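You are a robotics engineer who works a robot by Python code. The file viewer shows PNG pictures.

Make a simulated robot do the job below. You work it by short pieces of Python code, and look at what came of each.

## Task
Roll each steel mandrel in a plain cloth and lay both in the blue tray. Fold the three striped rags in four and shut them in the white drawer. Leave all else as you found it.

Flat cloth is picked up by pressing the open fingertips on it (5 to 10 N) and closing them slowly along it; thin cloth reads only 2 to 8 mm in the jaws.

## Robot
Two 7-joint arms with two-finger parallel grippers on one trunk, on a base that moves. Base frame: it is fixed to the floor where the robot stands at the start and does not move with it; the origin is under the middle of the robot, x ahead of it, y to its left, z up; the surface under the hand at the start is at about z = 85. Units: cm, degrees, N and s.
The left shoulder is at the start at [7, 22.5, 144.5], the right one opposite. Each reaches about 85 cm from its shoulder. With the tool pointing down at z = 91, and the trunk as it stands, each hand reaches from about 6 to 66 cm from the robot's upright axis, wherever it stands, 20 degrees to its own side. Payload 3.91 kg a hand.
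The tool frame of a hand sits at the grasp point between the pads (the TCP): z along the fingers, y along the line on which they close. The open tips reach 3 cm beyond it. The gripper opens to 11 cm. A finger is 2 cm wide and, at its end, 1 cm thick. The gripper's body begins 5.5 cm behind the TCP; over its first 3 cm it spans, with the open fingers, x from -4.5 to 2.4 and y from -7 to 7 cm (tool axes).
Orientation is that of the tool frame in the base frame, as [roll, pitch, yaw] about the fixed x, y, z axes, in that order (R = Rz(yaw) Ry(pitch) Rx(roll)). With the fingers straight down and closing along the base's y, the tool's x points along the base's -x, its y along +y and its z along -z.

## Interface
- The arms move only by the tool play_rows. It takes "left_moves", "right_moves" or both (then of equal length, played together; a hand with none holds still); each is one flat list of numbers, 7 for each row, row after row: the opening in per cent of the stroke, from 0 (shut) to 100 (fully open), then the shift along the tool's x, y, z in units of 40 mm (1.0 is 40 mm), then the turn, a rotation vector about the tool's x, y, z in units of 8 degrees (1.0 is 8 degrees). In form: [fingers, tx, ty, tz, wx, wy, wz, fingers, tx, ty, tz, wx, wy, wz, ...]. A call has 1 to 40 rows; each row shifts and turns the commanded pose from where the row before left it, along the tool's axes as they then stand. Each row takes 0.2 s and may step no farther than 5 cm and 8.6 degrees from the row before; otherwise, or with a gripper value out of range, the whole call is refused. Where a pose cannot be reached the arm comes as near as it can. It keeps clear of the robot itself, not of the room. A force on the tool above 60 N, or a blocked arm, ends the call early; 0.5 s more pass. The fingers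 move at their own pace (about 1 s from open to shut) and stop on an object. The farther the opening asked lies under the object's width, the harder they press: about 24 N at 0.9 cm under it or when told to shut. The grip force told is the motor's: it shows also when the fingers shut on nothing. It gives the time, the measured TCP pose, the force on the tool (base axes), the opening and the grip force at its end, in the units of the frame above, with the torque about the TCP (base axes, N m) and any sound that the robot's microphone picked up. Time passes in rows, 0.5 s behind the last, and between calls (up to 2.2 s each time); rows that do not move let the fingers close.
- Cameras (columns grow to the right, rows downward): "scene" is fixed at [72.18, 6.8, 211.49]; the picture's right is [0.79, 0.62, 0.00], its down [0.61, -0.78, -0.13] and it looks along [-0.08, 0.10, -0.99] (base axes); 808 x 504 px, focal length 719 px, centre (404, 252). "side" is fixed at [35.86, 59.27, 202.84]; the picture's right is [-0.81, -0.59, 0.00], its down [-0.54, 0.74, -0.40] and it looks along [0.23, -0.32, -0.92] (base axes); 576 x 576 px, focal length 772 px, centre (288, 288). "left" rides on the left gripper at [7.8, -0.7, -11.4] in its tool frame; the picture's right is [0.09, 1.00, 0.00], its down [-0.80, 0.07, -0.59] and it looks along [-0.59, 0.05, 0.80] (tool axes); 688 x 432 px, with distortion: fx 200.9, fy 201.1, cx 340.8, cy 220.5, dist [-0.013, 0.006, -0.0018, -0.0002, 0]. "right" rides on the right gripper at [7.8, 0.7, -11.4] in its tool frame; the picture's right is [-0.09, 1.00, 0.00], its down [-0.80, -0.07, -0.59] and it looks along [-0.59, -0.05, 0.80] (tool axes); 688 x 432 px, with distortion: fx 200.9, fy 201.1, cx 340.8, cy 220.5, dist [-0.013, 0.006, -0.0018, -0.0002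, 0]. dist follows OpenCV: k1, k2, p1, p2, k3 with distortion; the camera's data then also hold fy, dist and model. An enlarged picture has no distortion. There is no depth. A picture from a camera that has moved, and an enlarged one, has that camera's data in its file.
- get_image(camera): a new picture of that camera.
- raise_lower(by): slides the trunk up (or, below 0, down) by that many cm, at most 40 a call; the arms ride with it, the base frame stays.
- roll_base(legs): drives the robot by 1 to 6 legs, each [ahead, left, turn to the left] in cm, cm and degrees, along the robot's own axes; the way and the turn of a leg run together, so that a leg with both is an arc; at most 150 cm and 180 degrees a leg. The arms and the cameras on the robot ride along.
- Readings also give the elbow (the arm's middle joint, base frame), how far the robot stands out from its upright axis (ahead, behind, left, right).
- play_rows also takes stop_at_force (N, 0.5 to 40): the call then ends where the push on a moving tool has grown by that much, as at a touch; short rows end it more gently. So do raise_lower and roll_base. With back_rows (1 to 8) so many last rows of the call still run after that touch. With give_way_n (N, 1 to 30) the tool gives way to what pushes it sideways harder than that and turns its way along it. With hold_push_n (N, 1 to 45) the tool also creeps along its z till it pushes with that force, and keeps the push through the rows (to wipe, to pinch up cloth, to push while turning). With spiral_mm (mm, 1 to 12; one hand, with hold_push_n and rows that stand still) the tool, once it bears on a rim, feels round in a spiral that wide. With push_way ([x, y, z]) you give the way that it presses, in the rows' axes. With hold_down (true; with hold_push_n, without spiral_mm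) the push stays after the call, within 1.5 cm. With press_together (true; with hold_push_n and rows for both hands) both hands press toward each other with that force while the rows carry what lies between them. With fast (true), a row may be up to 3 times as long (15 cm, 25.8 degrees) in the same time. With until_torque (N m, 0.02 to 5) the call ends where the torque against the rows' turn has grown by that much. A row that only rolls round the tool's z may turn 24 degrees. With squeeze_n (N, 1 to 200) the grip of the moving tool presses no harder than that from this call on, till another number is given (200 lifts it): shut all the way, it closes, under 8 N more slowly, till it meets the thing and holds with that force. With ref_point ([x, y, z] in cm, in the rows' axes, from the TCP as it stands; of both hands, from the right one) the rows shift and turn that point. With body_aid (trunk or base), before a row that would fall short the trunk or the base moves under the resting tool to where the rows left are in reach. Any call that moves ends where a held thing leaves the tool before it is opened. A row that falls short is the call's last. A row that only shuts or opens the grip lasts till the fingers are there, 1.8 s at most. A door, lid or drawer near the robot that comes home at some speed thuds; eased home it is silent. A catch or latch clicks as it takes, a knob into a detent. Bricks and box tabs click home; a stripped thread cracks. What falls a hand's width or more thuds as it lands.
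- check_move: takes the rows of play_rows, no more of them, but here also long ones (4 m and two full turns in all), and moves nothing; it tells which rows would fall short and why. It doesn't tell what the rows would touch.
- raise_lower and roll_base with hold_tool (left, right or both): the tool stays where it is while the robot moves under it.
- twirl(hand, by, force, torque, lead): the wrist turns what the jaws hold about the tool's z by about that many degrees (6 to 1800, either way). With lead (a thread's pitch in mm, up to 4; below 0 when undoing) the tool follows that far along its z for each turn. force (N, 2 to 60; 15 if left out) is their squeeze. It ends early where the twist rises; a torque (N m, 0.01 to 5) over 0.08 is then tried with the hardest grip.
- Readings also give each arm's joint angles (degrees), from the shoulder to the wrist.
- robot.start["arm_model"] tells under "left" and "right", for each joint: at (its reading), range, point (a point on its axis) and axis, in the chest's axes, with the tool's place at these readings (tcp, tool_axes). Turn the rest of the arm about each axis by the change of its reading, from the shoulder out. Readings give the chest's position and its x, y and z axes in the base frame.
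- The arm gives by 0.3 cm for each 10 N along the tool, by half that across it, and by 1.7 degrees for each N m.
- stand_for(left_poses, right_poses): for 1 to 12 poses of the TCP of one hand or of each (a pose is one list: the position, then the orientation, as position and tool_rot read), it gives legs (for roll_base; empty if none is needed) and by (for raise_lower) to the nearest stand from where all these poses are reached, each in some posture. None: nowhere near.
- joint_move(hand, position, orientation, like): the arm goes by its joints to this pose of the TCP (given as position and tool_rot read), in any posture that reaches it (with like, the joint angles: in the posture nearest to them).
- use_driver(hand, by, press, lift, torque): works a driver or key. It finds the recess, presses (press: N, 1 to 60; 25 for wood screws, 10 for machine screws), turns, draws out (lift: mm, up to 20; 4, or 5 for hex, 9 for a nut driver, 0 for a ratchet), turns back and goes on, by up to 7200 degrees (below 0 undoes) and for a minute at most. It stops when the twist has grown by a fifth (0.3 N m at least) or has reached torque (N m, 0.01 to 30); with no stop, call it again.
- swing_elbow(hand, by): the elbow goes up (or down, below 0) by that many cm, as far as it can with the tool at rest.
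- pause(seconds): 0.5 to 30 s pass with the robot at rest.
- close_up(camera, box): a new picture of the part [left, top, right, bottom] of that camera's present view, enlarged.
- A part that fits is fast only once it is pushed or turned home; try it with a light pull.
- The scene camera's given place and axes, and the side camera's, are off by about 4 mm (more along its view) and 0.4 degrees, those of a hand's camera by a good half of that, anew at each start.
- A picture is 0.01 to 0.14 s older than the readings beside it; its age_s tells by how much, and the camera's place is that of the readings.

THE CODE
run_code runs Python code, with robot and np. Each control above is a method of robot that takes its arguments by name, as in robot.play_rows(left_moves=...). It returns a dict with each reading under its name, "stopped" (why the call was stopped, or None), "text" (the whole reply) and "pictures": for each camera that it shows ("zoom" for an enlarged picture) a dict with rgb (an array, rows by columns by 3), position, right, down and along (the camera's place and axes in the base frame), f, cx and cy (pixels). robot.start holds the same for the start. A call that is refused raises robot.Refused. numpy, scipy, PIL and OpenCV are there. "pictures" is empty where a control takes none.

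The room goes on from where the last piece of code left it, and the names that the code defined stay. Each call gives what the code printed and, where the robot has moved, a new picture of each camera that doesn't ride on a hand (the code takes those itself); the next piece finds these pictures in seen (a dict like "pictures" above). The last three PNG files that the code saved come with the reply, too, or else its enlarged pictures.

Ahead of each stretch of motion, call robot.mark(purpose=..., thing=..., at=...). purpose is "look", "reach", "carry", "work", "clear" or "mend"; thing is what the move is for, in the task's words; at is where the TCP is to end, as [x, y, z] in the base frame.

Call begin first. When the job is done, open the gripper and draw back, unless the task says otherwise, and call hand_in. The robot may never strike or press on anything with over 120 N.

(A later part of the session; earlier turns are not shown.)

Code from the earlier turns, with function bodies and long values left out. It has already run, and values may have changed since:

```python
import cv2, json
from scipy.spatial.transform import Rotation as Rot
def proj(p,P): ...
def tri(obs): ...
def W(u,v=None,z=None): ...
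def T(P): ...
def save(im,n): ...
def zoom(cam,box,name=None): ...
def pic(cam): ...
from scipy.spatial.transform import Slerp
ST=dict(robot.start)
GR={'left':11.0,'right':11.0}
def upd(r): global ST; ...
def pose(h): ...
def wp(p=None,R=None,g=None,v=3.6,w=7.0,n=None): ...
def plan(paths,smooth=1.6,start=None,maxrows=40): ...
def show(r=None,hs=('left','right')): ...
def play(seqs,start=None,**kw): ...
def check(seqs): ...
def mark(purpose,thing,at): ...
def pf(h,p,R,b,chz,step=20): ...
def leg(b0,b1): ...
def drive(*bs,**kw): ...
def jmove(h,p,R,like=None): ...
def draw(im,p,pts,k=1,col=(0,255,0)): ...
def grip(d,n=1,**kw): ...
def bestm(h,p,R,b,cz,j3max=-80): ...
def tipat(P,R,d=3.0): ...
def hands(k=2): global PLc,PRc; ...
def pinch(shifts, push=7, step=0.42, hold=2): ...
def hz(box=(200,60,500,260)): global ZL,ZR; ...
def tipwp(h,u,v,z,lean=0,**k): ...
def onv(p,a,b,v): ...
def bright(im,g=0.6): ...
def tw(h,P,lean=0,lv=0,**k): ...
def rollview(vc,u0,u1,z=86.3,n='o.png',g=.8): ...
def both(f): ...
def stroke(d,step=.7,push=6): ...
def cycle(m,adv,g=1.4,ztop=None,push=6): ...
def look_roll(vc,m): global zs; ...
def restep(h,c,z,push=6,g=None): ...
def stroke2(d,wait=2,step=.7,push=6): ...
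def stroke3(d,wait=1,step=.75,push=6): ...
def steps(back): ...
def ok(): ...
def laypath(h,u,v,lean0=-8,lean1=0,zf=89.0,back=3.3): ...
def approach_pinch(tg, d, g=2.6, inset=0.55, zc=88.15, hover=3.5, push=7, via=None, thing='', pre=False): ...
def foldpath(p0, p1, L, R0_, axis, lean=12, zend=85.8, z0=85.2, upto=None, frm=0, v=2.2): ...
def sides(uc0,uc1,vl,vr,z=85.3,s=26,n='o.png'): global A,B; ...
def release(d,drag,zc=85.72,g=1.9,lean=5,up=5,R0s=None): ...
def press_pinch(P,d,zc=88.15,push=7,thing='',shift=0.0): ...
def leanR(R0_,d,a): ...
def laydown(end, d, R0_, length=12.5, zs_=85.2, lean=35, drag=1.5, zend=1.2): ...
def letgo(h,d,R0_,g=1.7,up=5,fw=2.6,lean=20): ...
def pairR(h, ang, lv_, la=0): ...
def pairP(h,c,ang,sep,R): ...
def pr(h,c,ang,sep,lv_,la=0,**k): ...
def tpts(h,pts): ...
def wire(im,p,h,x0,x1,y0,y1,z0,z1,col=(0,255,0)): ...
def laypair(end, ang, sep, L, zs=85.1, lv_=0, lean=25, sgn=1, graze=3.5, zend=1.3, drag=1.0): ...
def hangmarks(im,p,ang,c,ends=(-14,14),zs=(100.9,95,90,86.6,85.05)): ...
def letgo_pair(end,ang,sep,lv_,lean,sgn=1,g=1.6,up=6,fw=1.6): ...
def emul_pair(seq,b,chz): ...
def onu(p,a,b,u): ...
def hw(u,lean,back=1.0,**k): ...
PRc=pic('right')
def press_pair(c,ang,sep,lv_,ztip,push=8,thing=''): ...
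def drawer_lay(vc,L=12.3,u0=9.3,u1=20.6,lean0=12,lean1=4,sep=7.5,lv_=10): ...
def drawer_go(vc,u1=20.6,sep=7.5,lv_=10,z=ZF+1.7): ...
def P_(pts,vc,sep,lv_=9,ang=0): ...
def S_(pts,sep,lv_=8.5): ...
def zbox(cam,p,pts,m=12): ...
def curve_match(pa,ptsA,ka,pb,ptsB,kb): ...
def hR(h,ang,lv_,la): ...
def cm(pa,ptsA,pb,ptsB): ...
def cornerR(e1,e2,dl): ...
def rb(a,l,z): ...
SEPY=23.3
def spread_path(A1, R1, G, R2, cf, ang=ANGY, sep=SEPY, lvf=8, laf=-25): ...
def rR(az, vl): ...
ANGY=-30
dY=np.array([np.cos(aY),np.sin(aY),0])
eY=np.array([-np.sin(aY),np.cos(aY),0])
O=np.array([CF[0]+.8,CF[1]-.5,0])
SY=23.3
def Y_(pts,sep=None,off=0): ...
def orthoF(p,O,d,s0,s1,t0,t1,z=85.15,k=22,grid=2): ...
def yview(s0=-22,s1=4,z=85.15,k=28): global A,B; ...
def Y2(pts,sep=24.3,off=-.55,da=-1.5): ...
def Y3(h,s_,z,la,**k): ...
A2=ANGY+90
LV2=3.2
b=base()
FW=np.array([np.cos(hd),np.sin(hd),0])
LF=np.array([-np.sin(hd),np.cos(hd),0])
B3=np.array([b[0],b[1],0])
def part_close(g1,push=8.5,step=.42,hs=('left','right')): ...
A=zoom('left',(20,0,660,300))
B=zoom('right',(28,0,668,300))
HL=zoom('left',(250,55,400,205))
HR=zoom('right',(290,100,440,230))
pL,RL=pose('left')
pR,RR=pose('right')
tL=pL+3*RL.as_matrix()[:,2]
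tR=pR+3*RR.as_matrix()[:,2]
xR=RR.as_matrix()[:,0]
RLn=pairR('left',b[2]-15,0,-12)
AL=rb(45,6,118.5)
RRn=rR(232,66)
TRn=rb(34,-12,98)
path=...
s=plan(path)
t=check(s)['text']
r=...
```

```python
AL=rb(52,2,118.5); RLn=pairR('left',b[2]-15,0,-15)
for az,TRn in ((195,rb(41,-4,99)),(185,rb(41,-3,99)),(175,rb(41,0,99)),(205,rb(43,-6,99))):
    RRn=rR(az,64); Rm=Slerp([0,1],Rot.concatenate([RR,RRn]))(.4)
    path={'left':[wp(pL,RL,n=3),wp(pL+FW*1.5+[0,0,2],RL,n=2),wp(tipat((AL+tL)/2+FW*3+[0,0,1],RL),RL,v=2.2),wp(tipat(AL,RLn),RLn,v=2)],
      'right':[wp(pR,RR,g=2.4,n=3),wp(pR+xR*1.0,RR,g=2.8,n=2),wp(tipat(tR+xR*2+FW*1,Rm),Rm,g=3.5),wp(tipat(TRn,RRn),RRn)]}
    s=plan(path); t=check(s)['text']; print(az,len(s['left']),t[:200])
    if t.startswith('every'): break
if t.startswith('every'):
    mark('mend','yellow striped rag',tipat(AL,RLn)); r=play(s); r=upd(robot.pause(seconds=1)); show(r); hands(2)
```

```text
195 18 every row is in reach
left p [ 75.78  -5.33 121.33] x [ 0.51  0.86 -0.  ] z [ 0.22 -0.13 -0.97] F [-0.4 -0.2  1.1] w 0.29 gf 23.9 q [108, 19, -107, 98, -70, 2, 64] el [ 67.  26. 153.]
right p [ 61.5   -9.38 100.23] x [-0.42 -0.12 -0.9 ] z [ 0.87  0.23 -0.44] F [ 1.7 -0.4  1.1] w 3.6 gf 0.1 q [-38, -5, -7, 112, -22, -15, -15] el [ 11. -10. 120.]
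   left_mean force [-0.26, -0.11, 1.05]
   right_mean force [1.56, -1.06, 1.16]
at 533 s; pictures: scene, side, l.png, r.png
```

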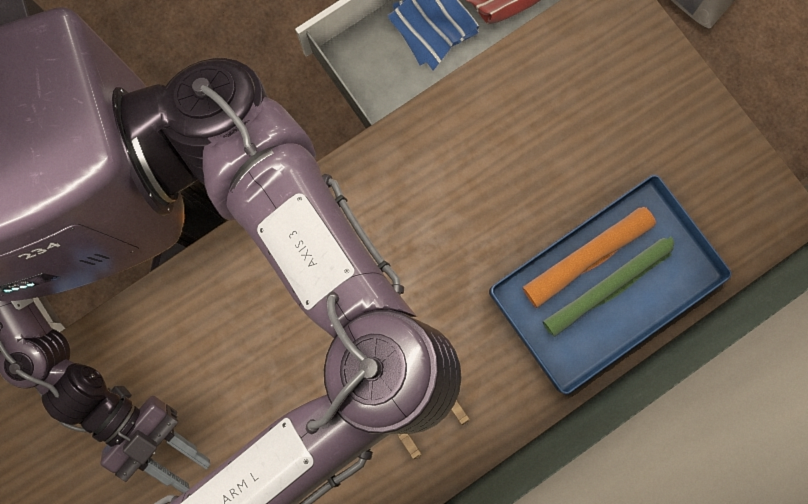

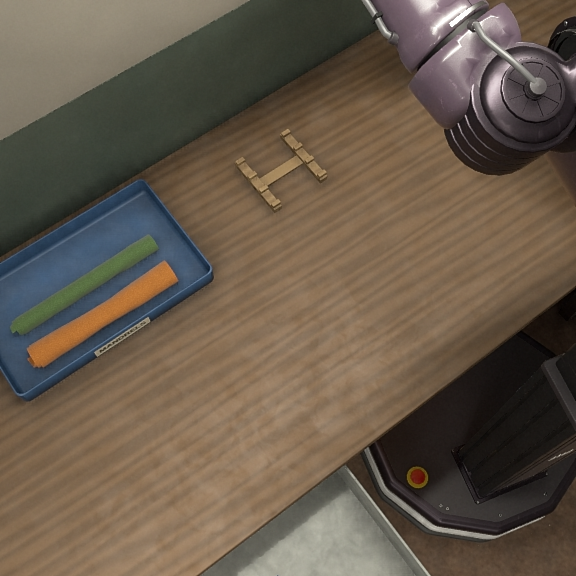

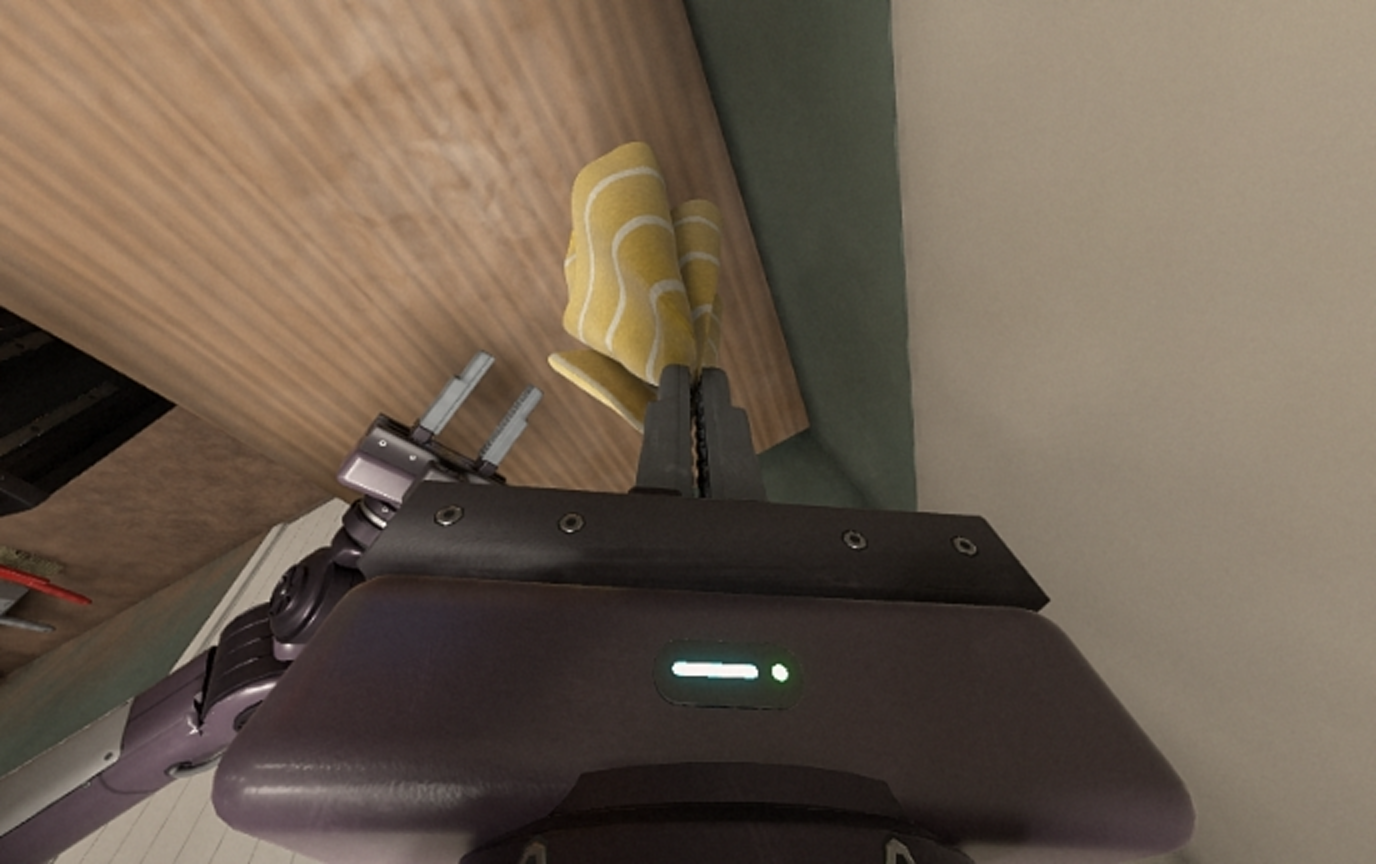

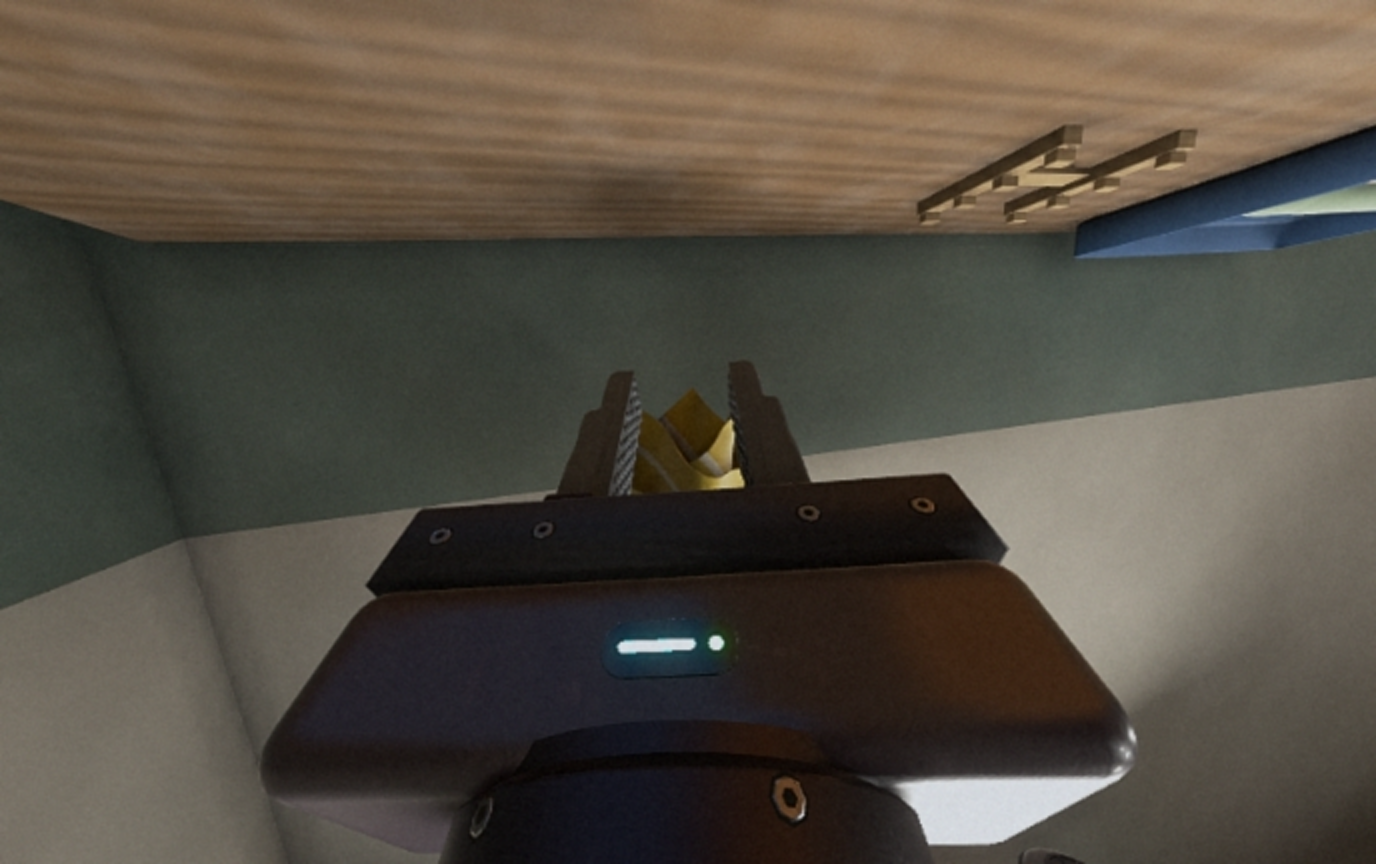

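```python
pR,RR=pose('right')
s=plan({'right':[wp(pR+[-1,0,8.5],RR,v=2.4)]}); t=check(s)['text']; print(t)
if t.startswith('every'):
    mark('mend','yellow striped rag',pR+[-1,0,8.5]); r=play(s); show(r)
    HL=zoom('left',(255,55,395,225)); HR=zoom('right',(265,70,435,250)); save(bright(np.hstack([HL['rgb'],HR['rgb']]),.7),'h.png')
```

```text
every row is in reach
left p [ 75.78  -5.33 121.33] x [ 0.51  0.86 -0.  ] z [ 0.22 -0.13 -0.97] F [-0.4 -0.2  1.1] w 0.29 gf 23.4 q [108, 19, -107, 98, -70, 2, 64] el [ 67.  26. 153.]
right p [ 60.52  -9.43 108.77] x [-0.42 -0.12 -0.9 ] z [ 0.87  0.23 -0.44] F [ 2.7 -0.7  0.8] w 3.6 gf 0.0 q [-44, -5, -9, 129, -21, -25, -12] el [  9. -10. 122.]
   right joints allow a turn about the tool's z of [10.0, -190.0]
at 534 s; pictures: scene, side, h.png
```

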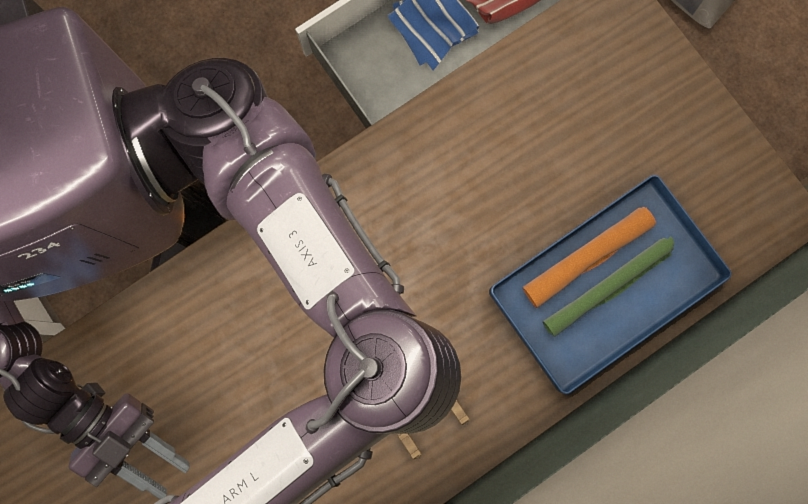

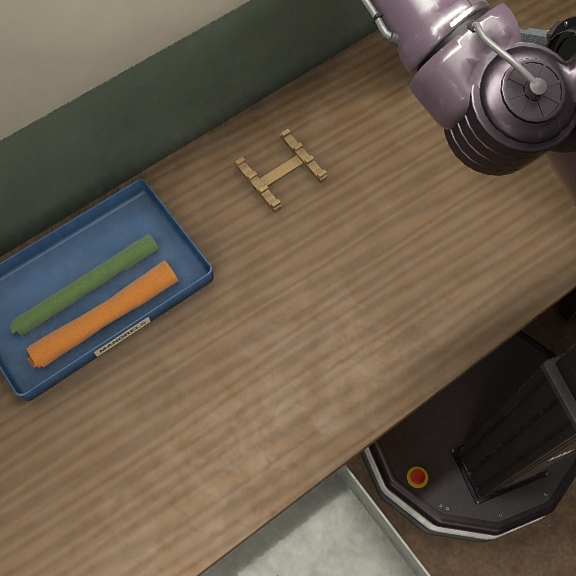

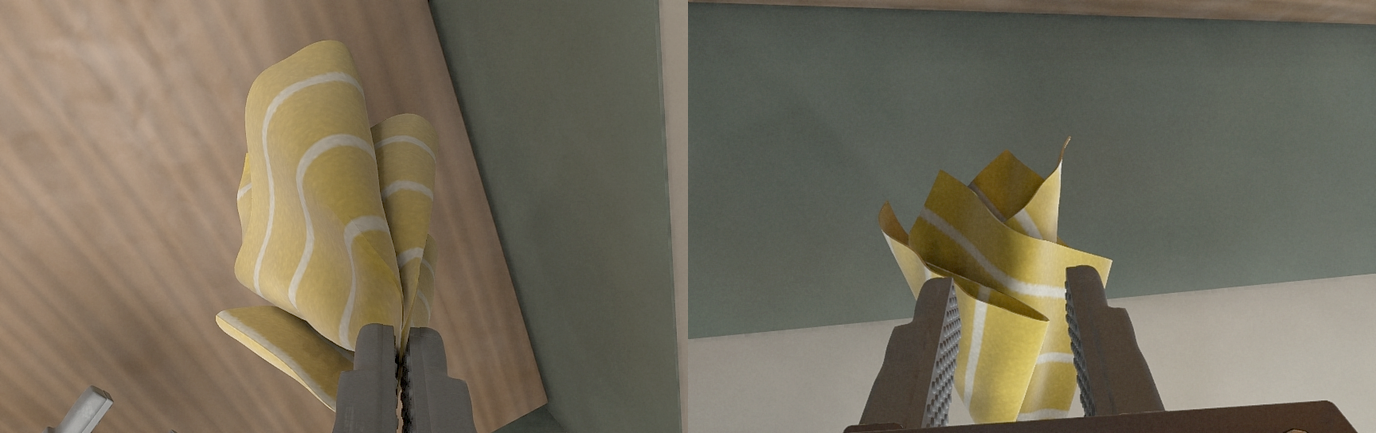

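```python
HR2=zoom('right',(280,115,400,205)); save(cv2.resize(bright(HR2['rgb'],.65),None,fx=1.8,fy=1.8,interpolation=cv2.INTER_CUBIC),'r.png')
save(cv2.resize(bright(PRc['rgb'][180:250,305:385],.65),None,fx=10,fy=10,interpolation=cv2.INTER_CUBIC),'z.png')
for n,a,c in (('K3',(1006-688,151),(346.3,195)),('K4',(1069-688,137),(366,209.5)),('K2',(941-688,170),(321,205))):
    X,e=tri([(HR,*a),(PRc,*c)]); print(n,T(X).round(2),np.round(e,2))
```

```text
K3 [75.57 -5.43 99.9 ] [0.07 0.07]
K4 [ 68.15  -4.79 101.2 ] [0.35 0.35]
K2 [ 75.12  -9.23 100.91] [0.14 0.14]
at 534 s; pictures: r.png, z.png
```

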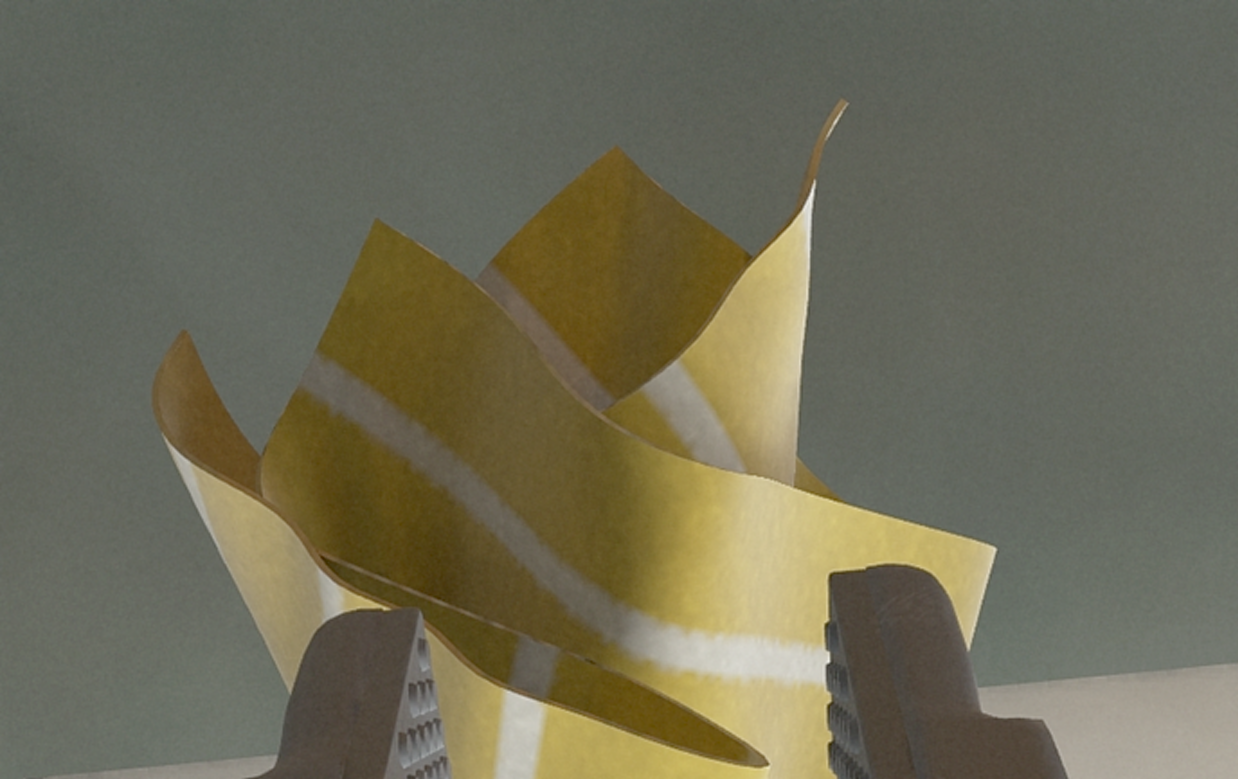

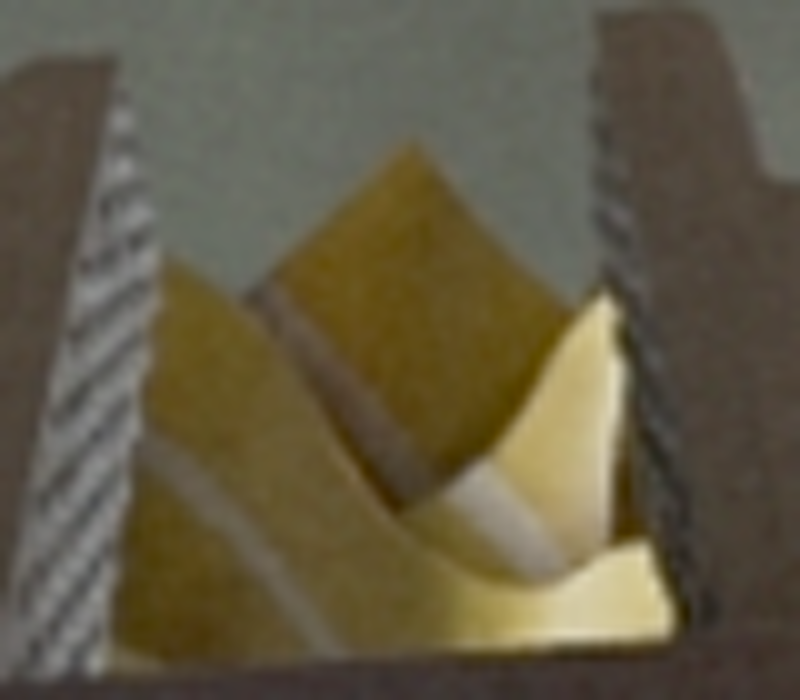

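```python
hands()
S=pic('scene'); SD=pic('side')
save(np.hstack([cv2.resize(S['rgb'],None,fx=1.143,fy=1.143)[:576],SD['rgb']]),'s.png')
print(pose('left')[0],pose('right')[0],GR,b,B3,FW,LF,O,dY,eY,ANGY,SY,SEPY)
```

```text
[ 75.78488955  -5.33482105 121.33      ] [ 60.52187036  -9.42887101 108.77      ] {'left': 0.0, 'right': 3.5} [ 25.65675243   6.03258274 -15.3       ] [25.65675243  6.03258274  0.        ] [ 0.96455742 -0.26387305  0.        ] [0.26387305 0.96455742 0.        ] [71.52707805 -7.83400802  0.        ] [ 0.8660254 -0.5        0.       ] [0.5       0.8660254 0.       ] -30 23.3 23.3
at 534 s; pictures: l.png, r.png, s.png
```

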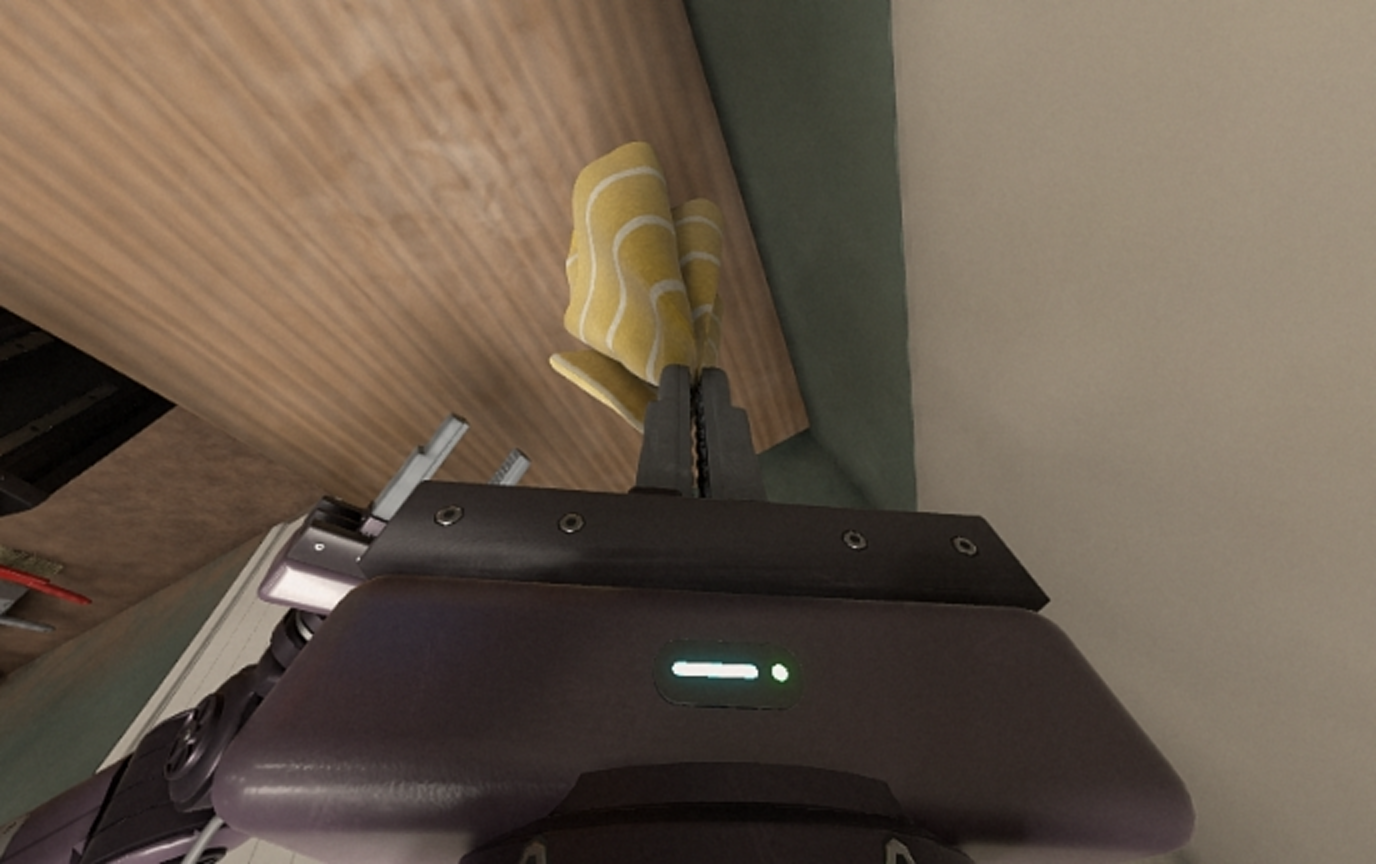

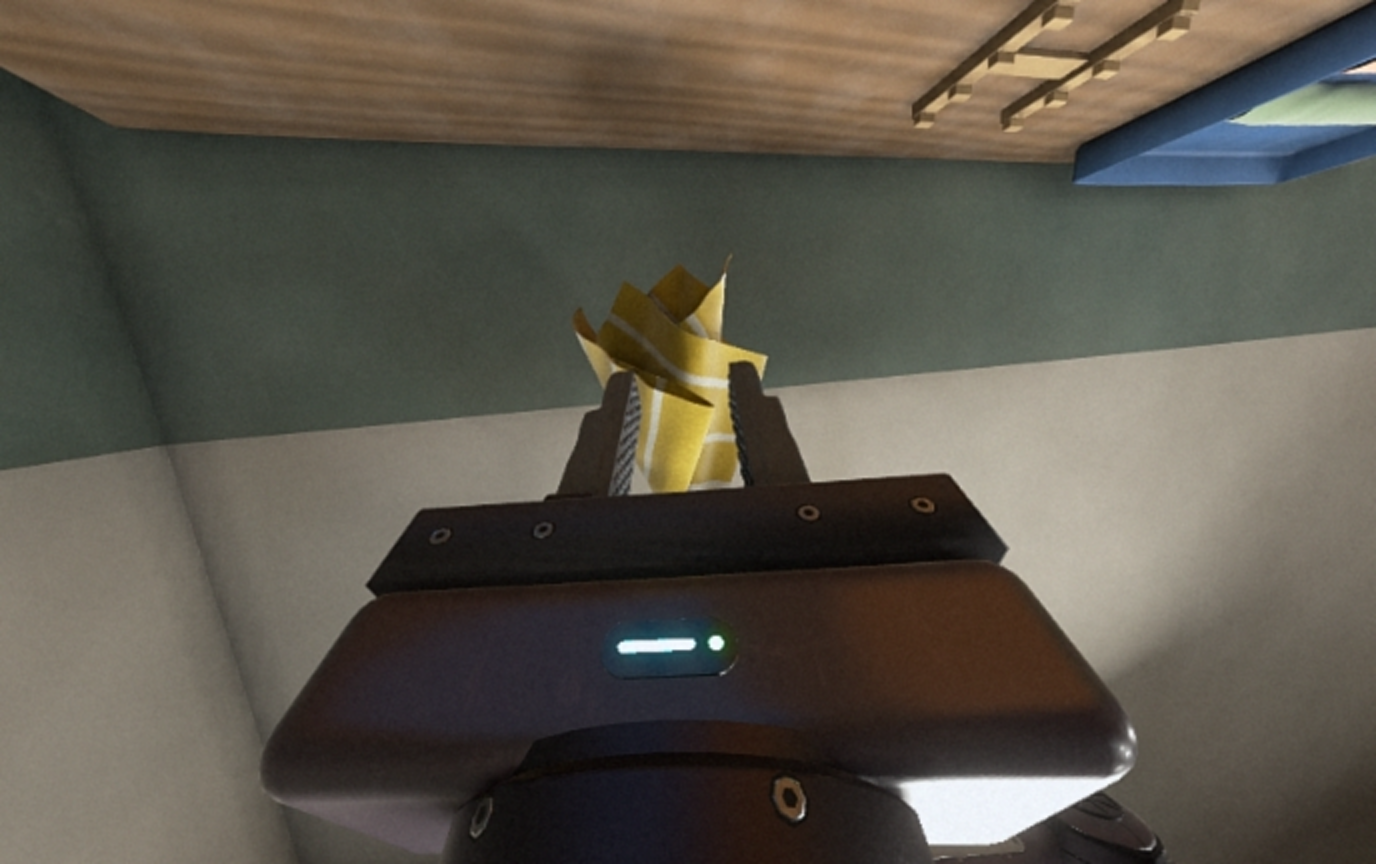

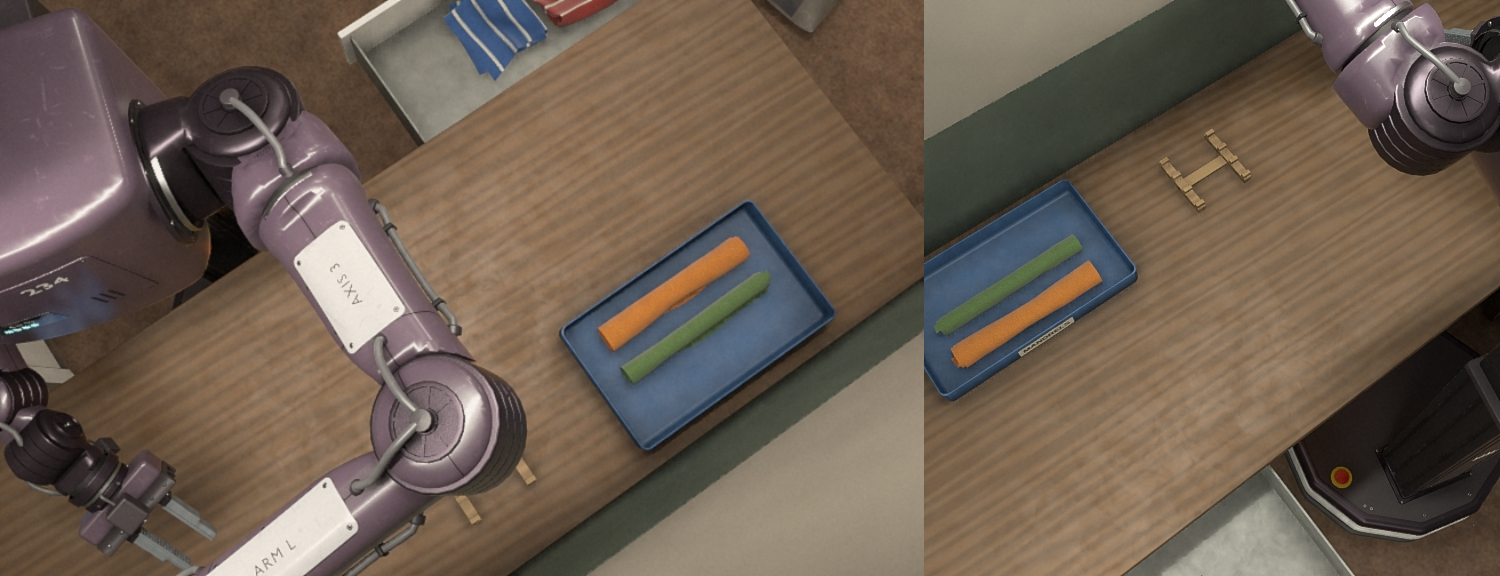

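```python
HR3=zoom('right',(260,110,420,230)); HL3=zoom('left',(250,50,410,230))
print(HR3['rgb'].shape,HL3['rgb'].shape,HR['rgb'].shape,T(HR['position']),T(HR2['position']),T(HR3['position']),T(HL3['position']),T(HL['position']))
save(bright(HR3['rgb'],.7),'a.png'); save(bright(HR['rgb'],.7),'b.png'); save(bright(HL3['rgb'],.7),'c.png')
show()
```

```text
(433, 688, 3) (433, 688, 3) (433, 688, 3) [ 46.98535026 -12.2671315  106.80934214] [ 46.98535026 -12.2671315  106.80934214] [ 46.98535026 -12.2671315  106.80934214] [ 76.27036642   3.26040357 131.90072443] [ 76.27036642   3.26040357 131.90072443]
left p [ 75.78  -5.33 121.33] x [ 0.51  0.86 -0.  ] z [ 0.22 -0.13 -0.97] F [-0.4 -0.2  1.1] w 0.29 gf 23.4 q [108, 19, -107, 98, -70, 2, 64] el [ 67.  26. 153.]
right p [ 60.52  -9.43 108.77] x [-0.42 -0.12 -0.9 ] z [ 0.87  0.23 -0.44] F [ 2.7 -0.7  0.8] w 3.6 gf 0.0 q [-44, -5, -9, 129, -21, -25, -12] el [  9. -10. 122.]
at 534 s; pictures: a.png, b.png, c.png
```

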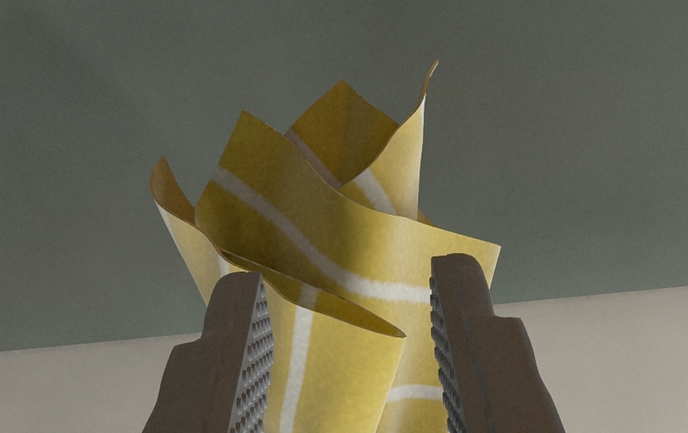

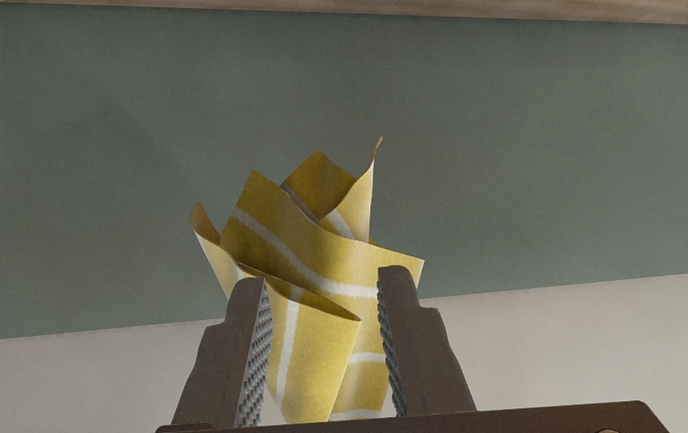

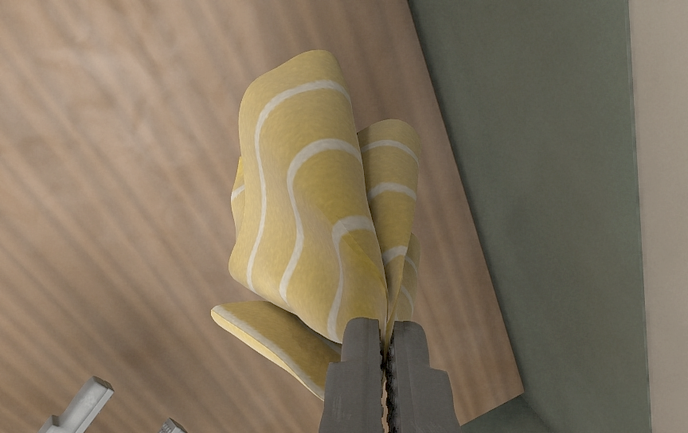

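```python
for k,v in list(globals().items()):
    if isinstance(v,dict) and 'rgb' in v and 'position' in v:
        P_0=T(v['position'])
        if 35<P_0[0]<90 and -25<P_0[1]<10 and P_0[2]<140: print(k,P_0.round(1),v['rgb'].shape,round(v['f']))
im=bright(HL3['rgb'],.7).copy()
for u in range(66,84,2):
    P=onu(HR3,437,60,u); print(u,P.round(2),proj(HL3,W(P)).round(0)); draw(im,HL3,[P])
for u in range(66,84,2):
    P=onu(HR3,425,100,u); draw(im,HL3,[P],col=(255,0,0))
    P=onu(HR3,365,172,u); draw(im,HL3,[P],col=(0,0,255))
save(cv2.resize(im,None,fx=2,fy=2),'c.png')
```

```text
PR1 [ 55.3   5.2 108.5] (432, 688, 3) 201
PLc [ 76.3   3.3 131.9] (432, 688, 3) 201
PRc [ 47.  -12.3 106.8] (432, 688, 3) 201
ZL [ 72.4   2.8 112.9] (433, 688, 3) 482
ZR [ 49.9 -13.6 113.4] (433, 688, 3) 482
PRold [ 41.1  -3.  105.9] (432, 688, 3) 201
A [50.2  3.4 99.1] (433, 688, 3) 217
B [74.3 -9.8 99.5] (433, 688, 3) 217
YR [ 58.  -22.6 110.6] (433, 688, 3) 512
YL2 [ 78.2   7.1 106.6] (433, 688, 3) 598
HL [ 76.3   3.3 131.9] (433, 688, 3) 511
HR [ 47.  -12.3 106.8] (433, 688, 3) 482
HL2 [ 62.7  -6.9 136.7] (433, 688, 3) 483
HR2 [ 47.  -12.3 106.8] (433, 688, 3) 967
HL3 [ 76.3   3.3 131.9] (433, 688, 3) 483
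HR3 [ 47.  -12.3 106.8] (433, 688, 3) 724
66 [ 66.    -5.18 101.73] [150. 284.]
68 [ 68.    -4.43 101.2 ] [170. 254.]
70 [ 70.    -3.69 100.67] [190. 223.]
72 [ 72.    -2.94 100.13] [211. 192.]
74 [74.  -2.2 99.6] [232. 160.]
76 [76.   -1.45 99.06] [253. 128.]
78 [78.   -0.7  98.53] [275.  95.]
80 [8.0e+01 4.0e-02 9.8e+01] [297.  62.]
82 [82.    0.79 97.46] [320.  28.]
at 534 s; pictures: c.png
```

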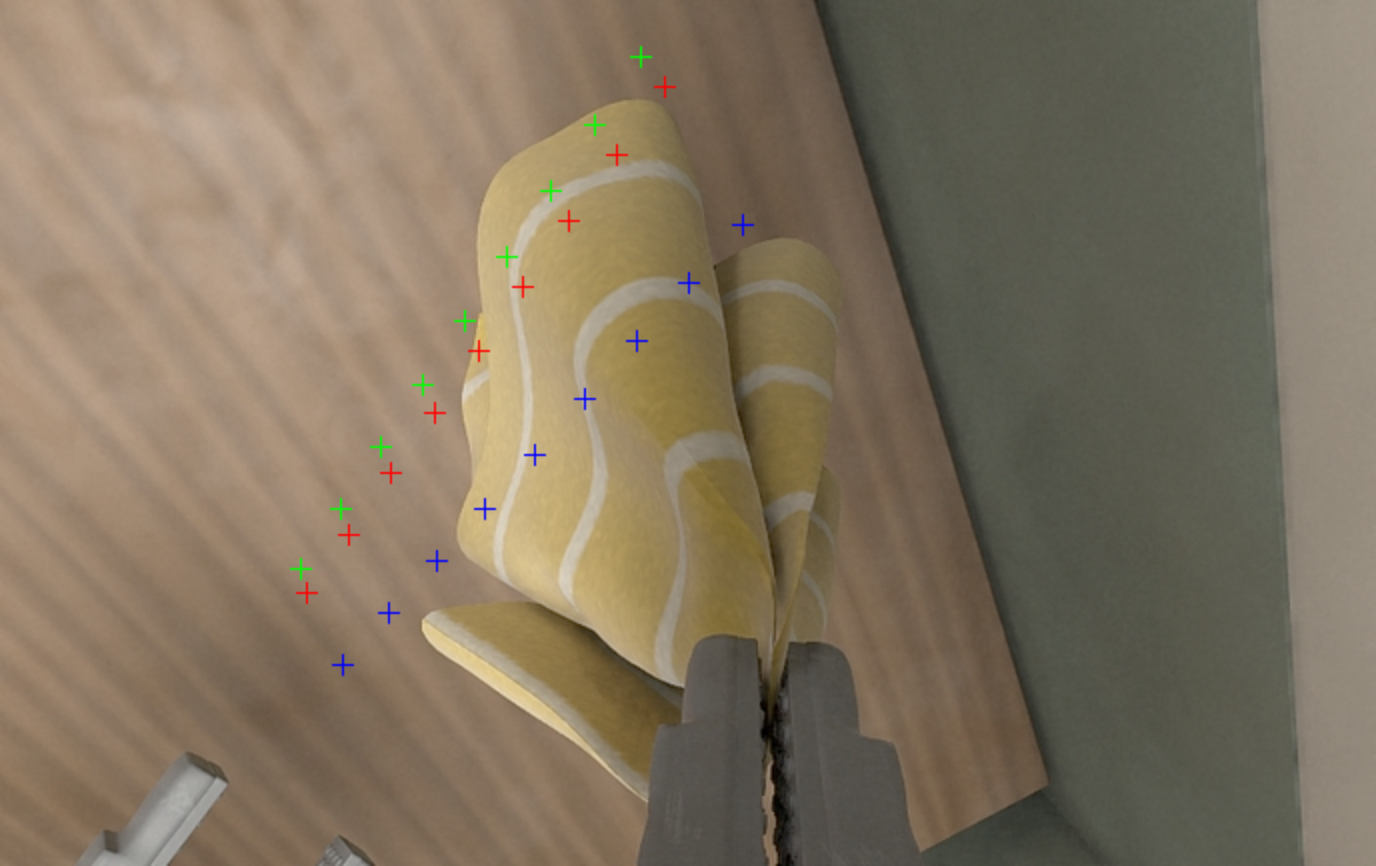

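```python
for a,b_ in [((500,247),(212,315)),((405,337),(212,315)),((500,247),(229,268))]:
    X,e=tri([(HR3,*a),(HL3,*b_)]); print(a,b_,T(X).round(2),np.round(e,2))
def Rh(az,pitch,roll=0):
    # tool z at azimuth az, pitched up by pitch; camera below; roll about z
    a,p=np.radians(az),np.radians(pitch); z=np.array([np.cos(a)*np.cos(p),np.sin(a)*np.cos(p),np.sin(p)]); x=np.array([np.cos(a)*np.sin(p),np.sin(a)*np.sin(p),-np.cos(p)])
    return Rot.from_matrix(np.stack([x,np.cross(z,x),z],1))*Rot.from_euler('z',roll,degrees=True)
print((Rh(15,-26).inv()*pose('right')[1]).magnitude())
for dz in (0,6,10):
  for pit in (-10,0,15,30):
    R=Rh(22,pit); G_=np.array([75.5,-2,101+dz])
    s=plan({'right':[wp(tipat(G_,R,12),R),wp(tipat(G_,R),R)]})
    print(dz,pit,check(s)['text'][:230])
for dz in (6,10,14):
    s=plan({'left':[wp(pose('left')[0]+[0,0,dz])]}); print(dz,check(s)['text'][:200])
print(robot.start['arm_model']['right'])
```

```text
(500, 247) (212, 315) [ 68.63  -4.61 107.09] [2.05 2.05]
(405, 337) (212, 315) [ 69.91  -5.53 109.31] [0.2 0.2]
(500, 247) (229, 268) [ 70.88  -3.3  106.96] [1.77 1.77]
0.005474742911940859
0 -10 every row is in reach
0 0 every row is in reach
0 15 every row is in reach
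0 30 every row is in reach
6 -10 every row is in reach
6 0 every row is in reach
6 15 every row is in reach
6 30 every row is in reach
10 -10 every row is in reach
10 0 every row is in reach
10 15 every row is in reach
10 30 every row is in reach
6 every row is in reach
10 every row is in reach
14 every row is in reach
{'at': [-6.28, -0.03, -24.73, 116.02, -7.59, -110.41, 31.77], 'range': [[-66.0, 170.0], [-23.0, 147.0], [-147.0, 147.0], [2.0, 144.0], [-84.0, 84.0], [-115.0, 115.0], [-172.0, 172.0]], 'point': [[6.57, -15.71, 0.02], [6.57, -22.71, 0.01], [5.61, -22.7, -8.94], [5.18, -21.82, -30.02], [30.24, -10.75, -21.91], [36.21, -7.06, -19.26], [36.23, -7.05, -24.76]], 'axis': [[0.0, -1.0, -0.0015], [-0.9943, -0.0002, 0.1065], [-0.1065, 0.002, -0.9943], [0.416, -0.9082, -0.0464], [0.3004, 0.1854, -0.9356], [0.5257, -0.8506, 0.0003], [0.004, 0.0021, -1.0]], 'slides': [False, False, False, False, False, False, False], 'tcp': [36.29, -7.02, -38.26], 'tool_axes': [[-1.0, 0.0008, -0.004], [0.0008, 1.0, 0.0021], [0.004, 0.0021, -1.0]]}
at 534 s; pictures: scene, side
```

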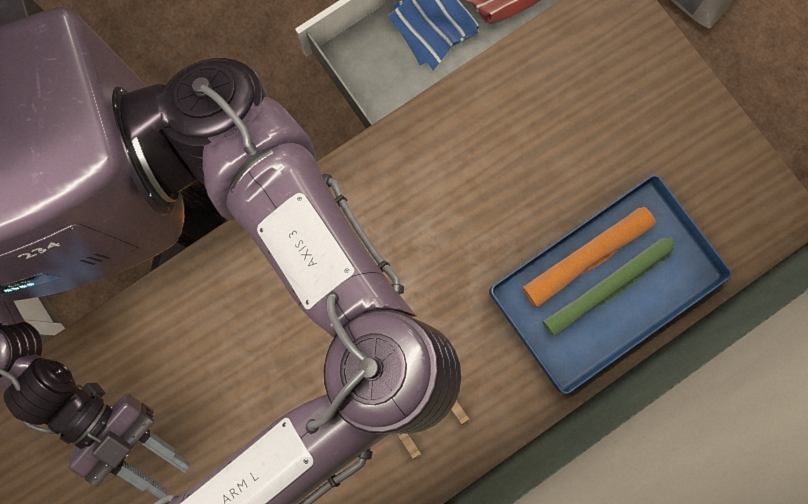

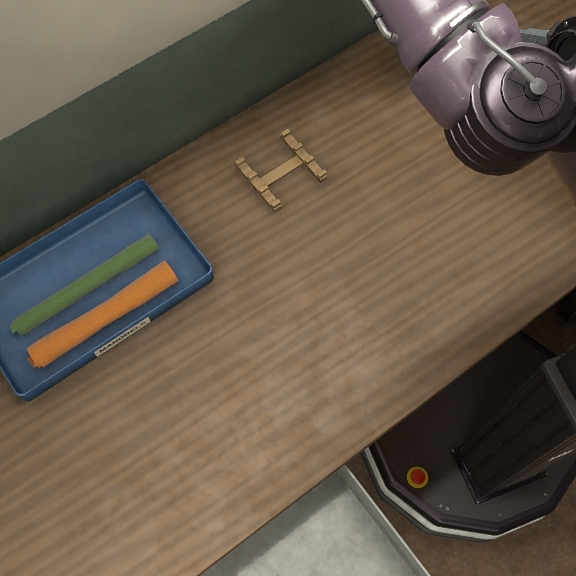

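```python
G_=np.array([75.6,-1.9,111.0]); R=Rh(24,27)
s=plan({'left':[wp(pose('left')[0]+[0,0,10],v=1.3)],'right':[wp(tipat(G_,R,3+8.5),R,g=3.0,w=6.5)]},smooth=2.5)
t=check(s)['text']; print(t,len(s['left']))
if t.startswith('every'):
    mark('reach','yellow striped rag',s['right'][-1][0]); show(play(s))
    HR4=zoom('right',(240,80,440,230)); HL4=zoom('left',(250,50,410,230)); hands()
    save(cv2.resize(bright(HR4['rgb'],.7),None,fx=2,fy=2,interpolation=cv2.INTER_CUBIC),'a.png')
```

```text
every row is in reach 11
left p [ 75.64  -5.39 131.37] x [ 0.51  0.86 -0.  ] z [ 0.22 -0.13 -0.97] F [0.1 0.3 0.6] w 0.29 gf 23.5 q [126, 18, -111, 98, -69, 19, 66] el [ 64.  26. 161.]
right p [ 66.2   -6.05 105.74] x [ 0.42  0.19 -0.89] z [0.81 0.36 0.46] F [ 1.2 -0.6  0.8] w 2.99 gf 0.0 q [-14, 2, -13, 76, -40, 50, -21] el [ 21. -17. 115.]
   left joints allow a turn about the tool's z of [260.0, -110.0]
   right joints allow a turn about the tool's z of [90.0, -230.0]
at 539 s; pictures: scene, side, l.png, r.png, a.png
```

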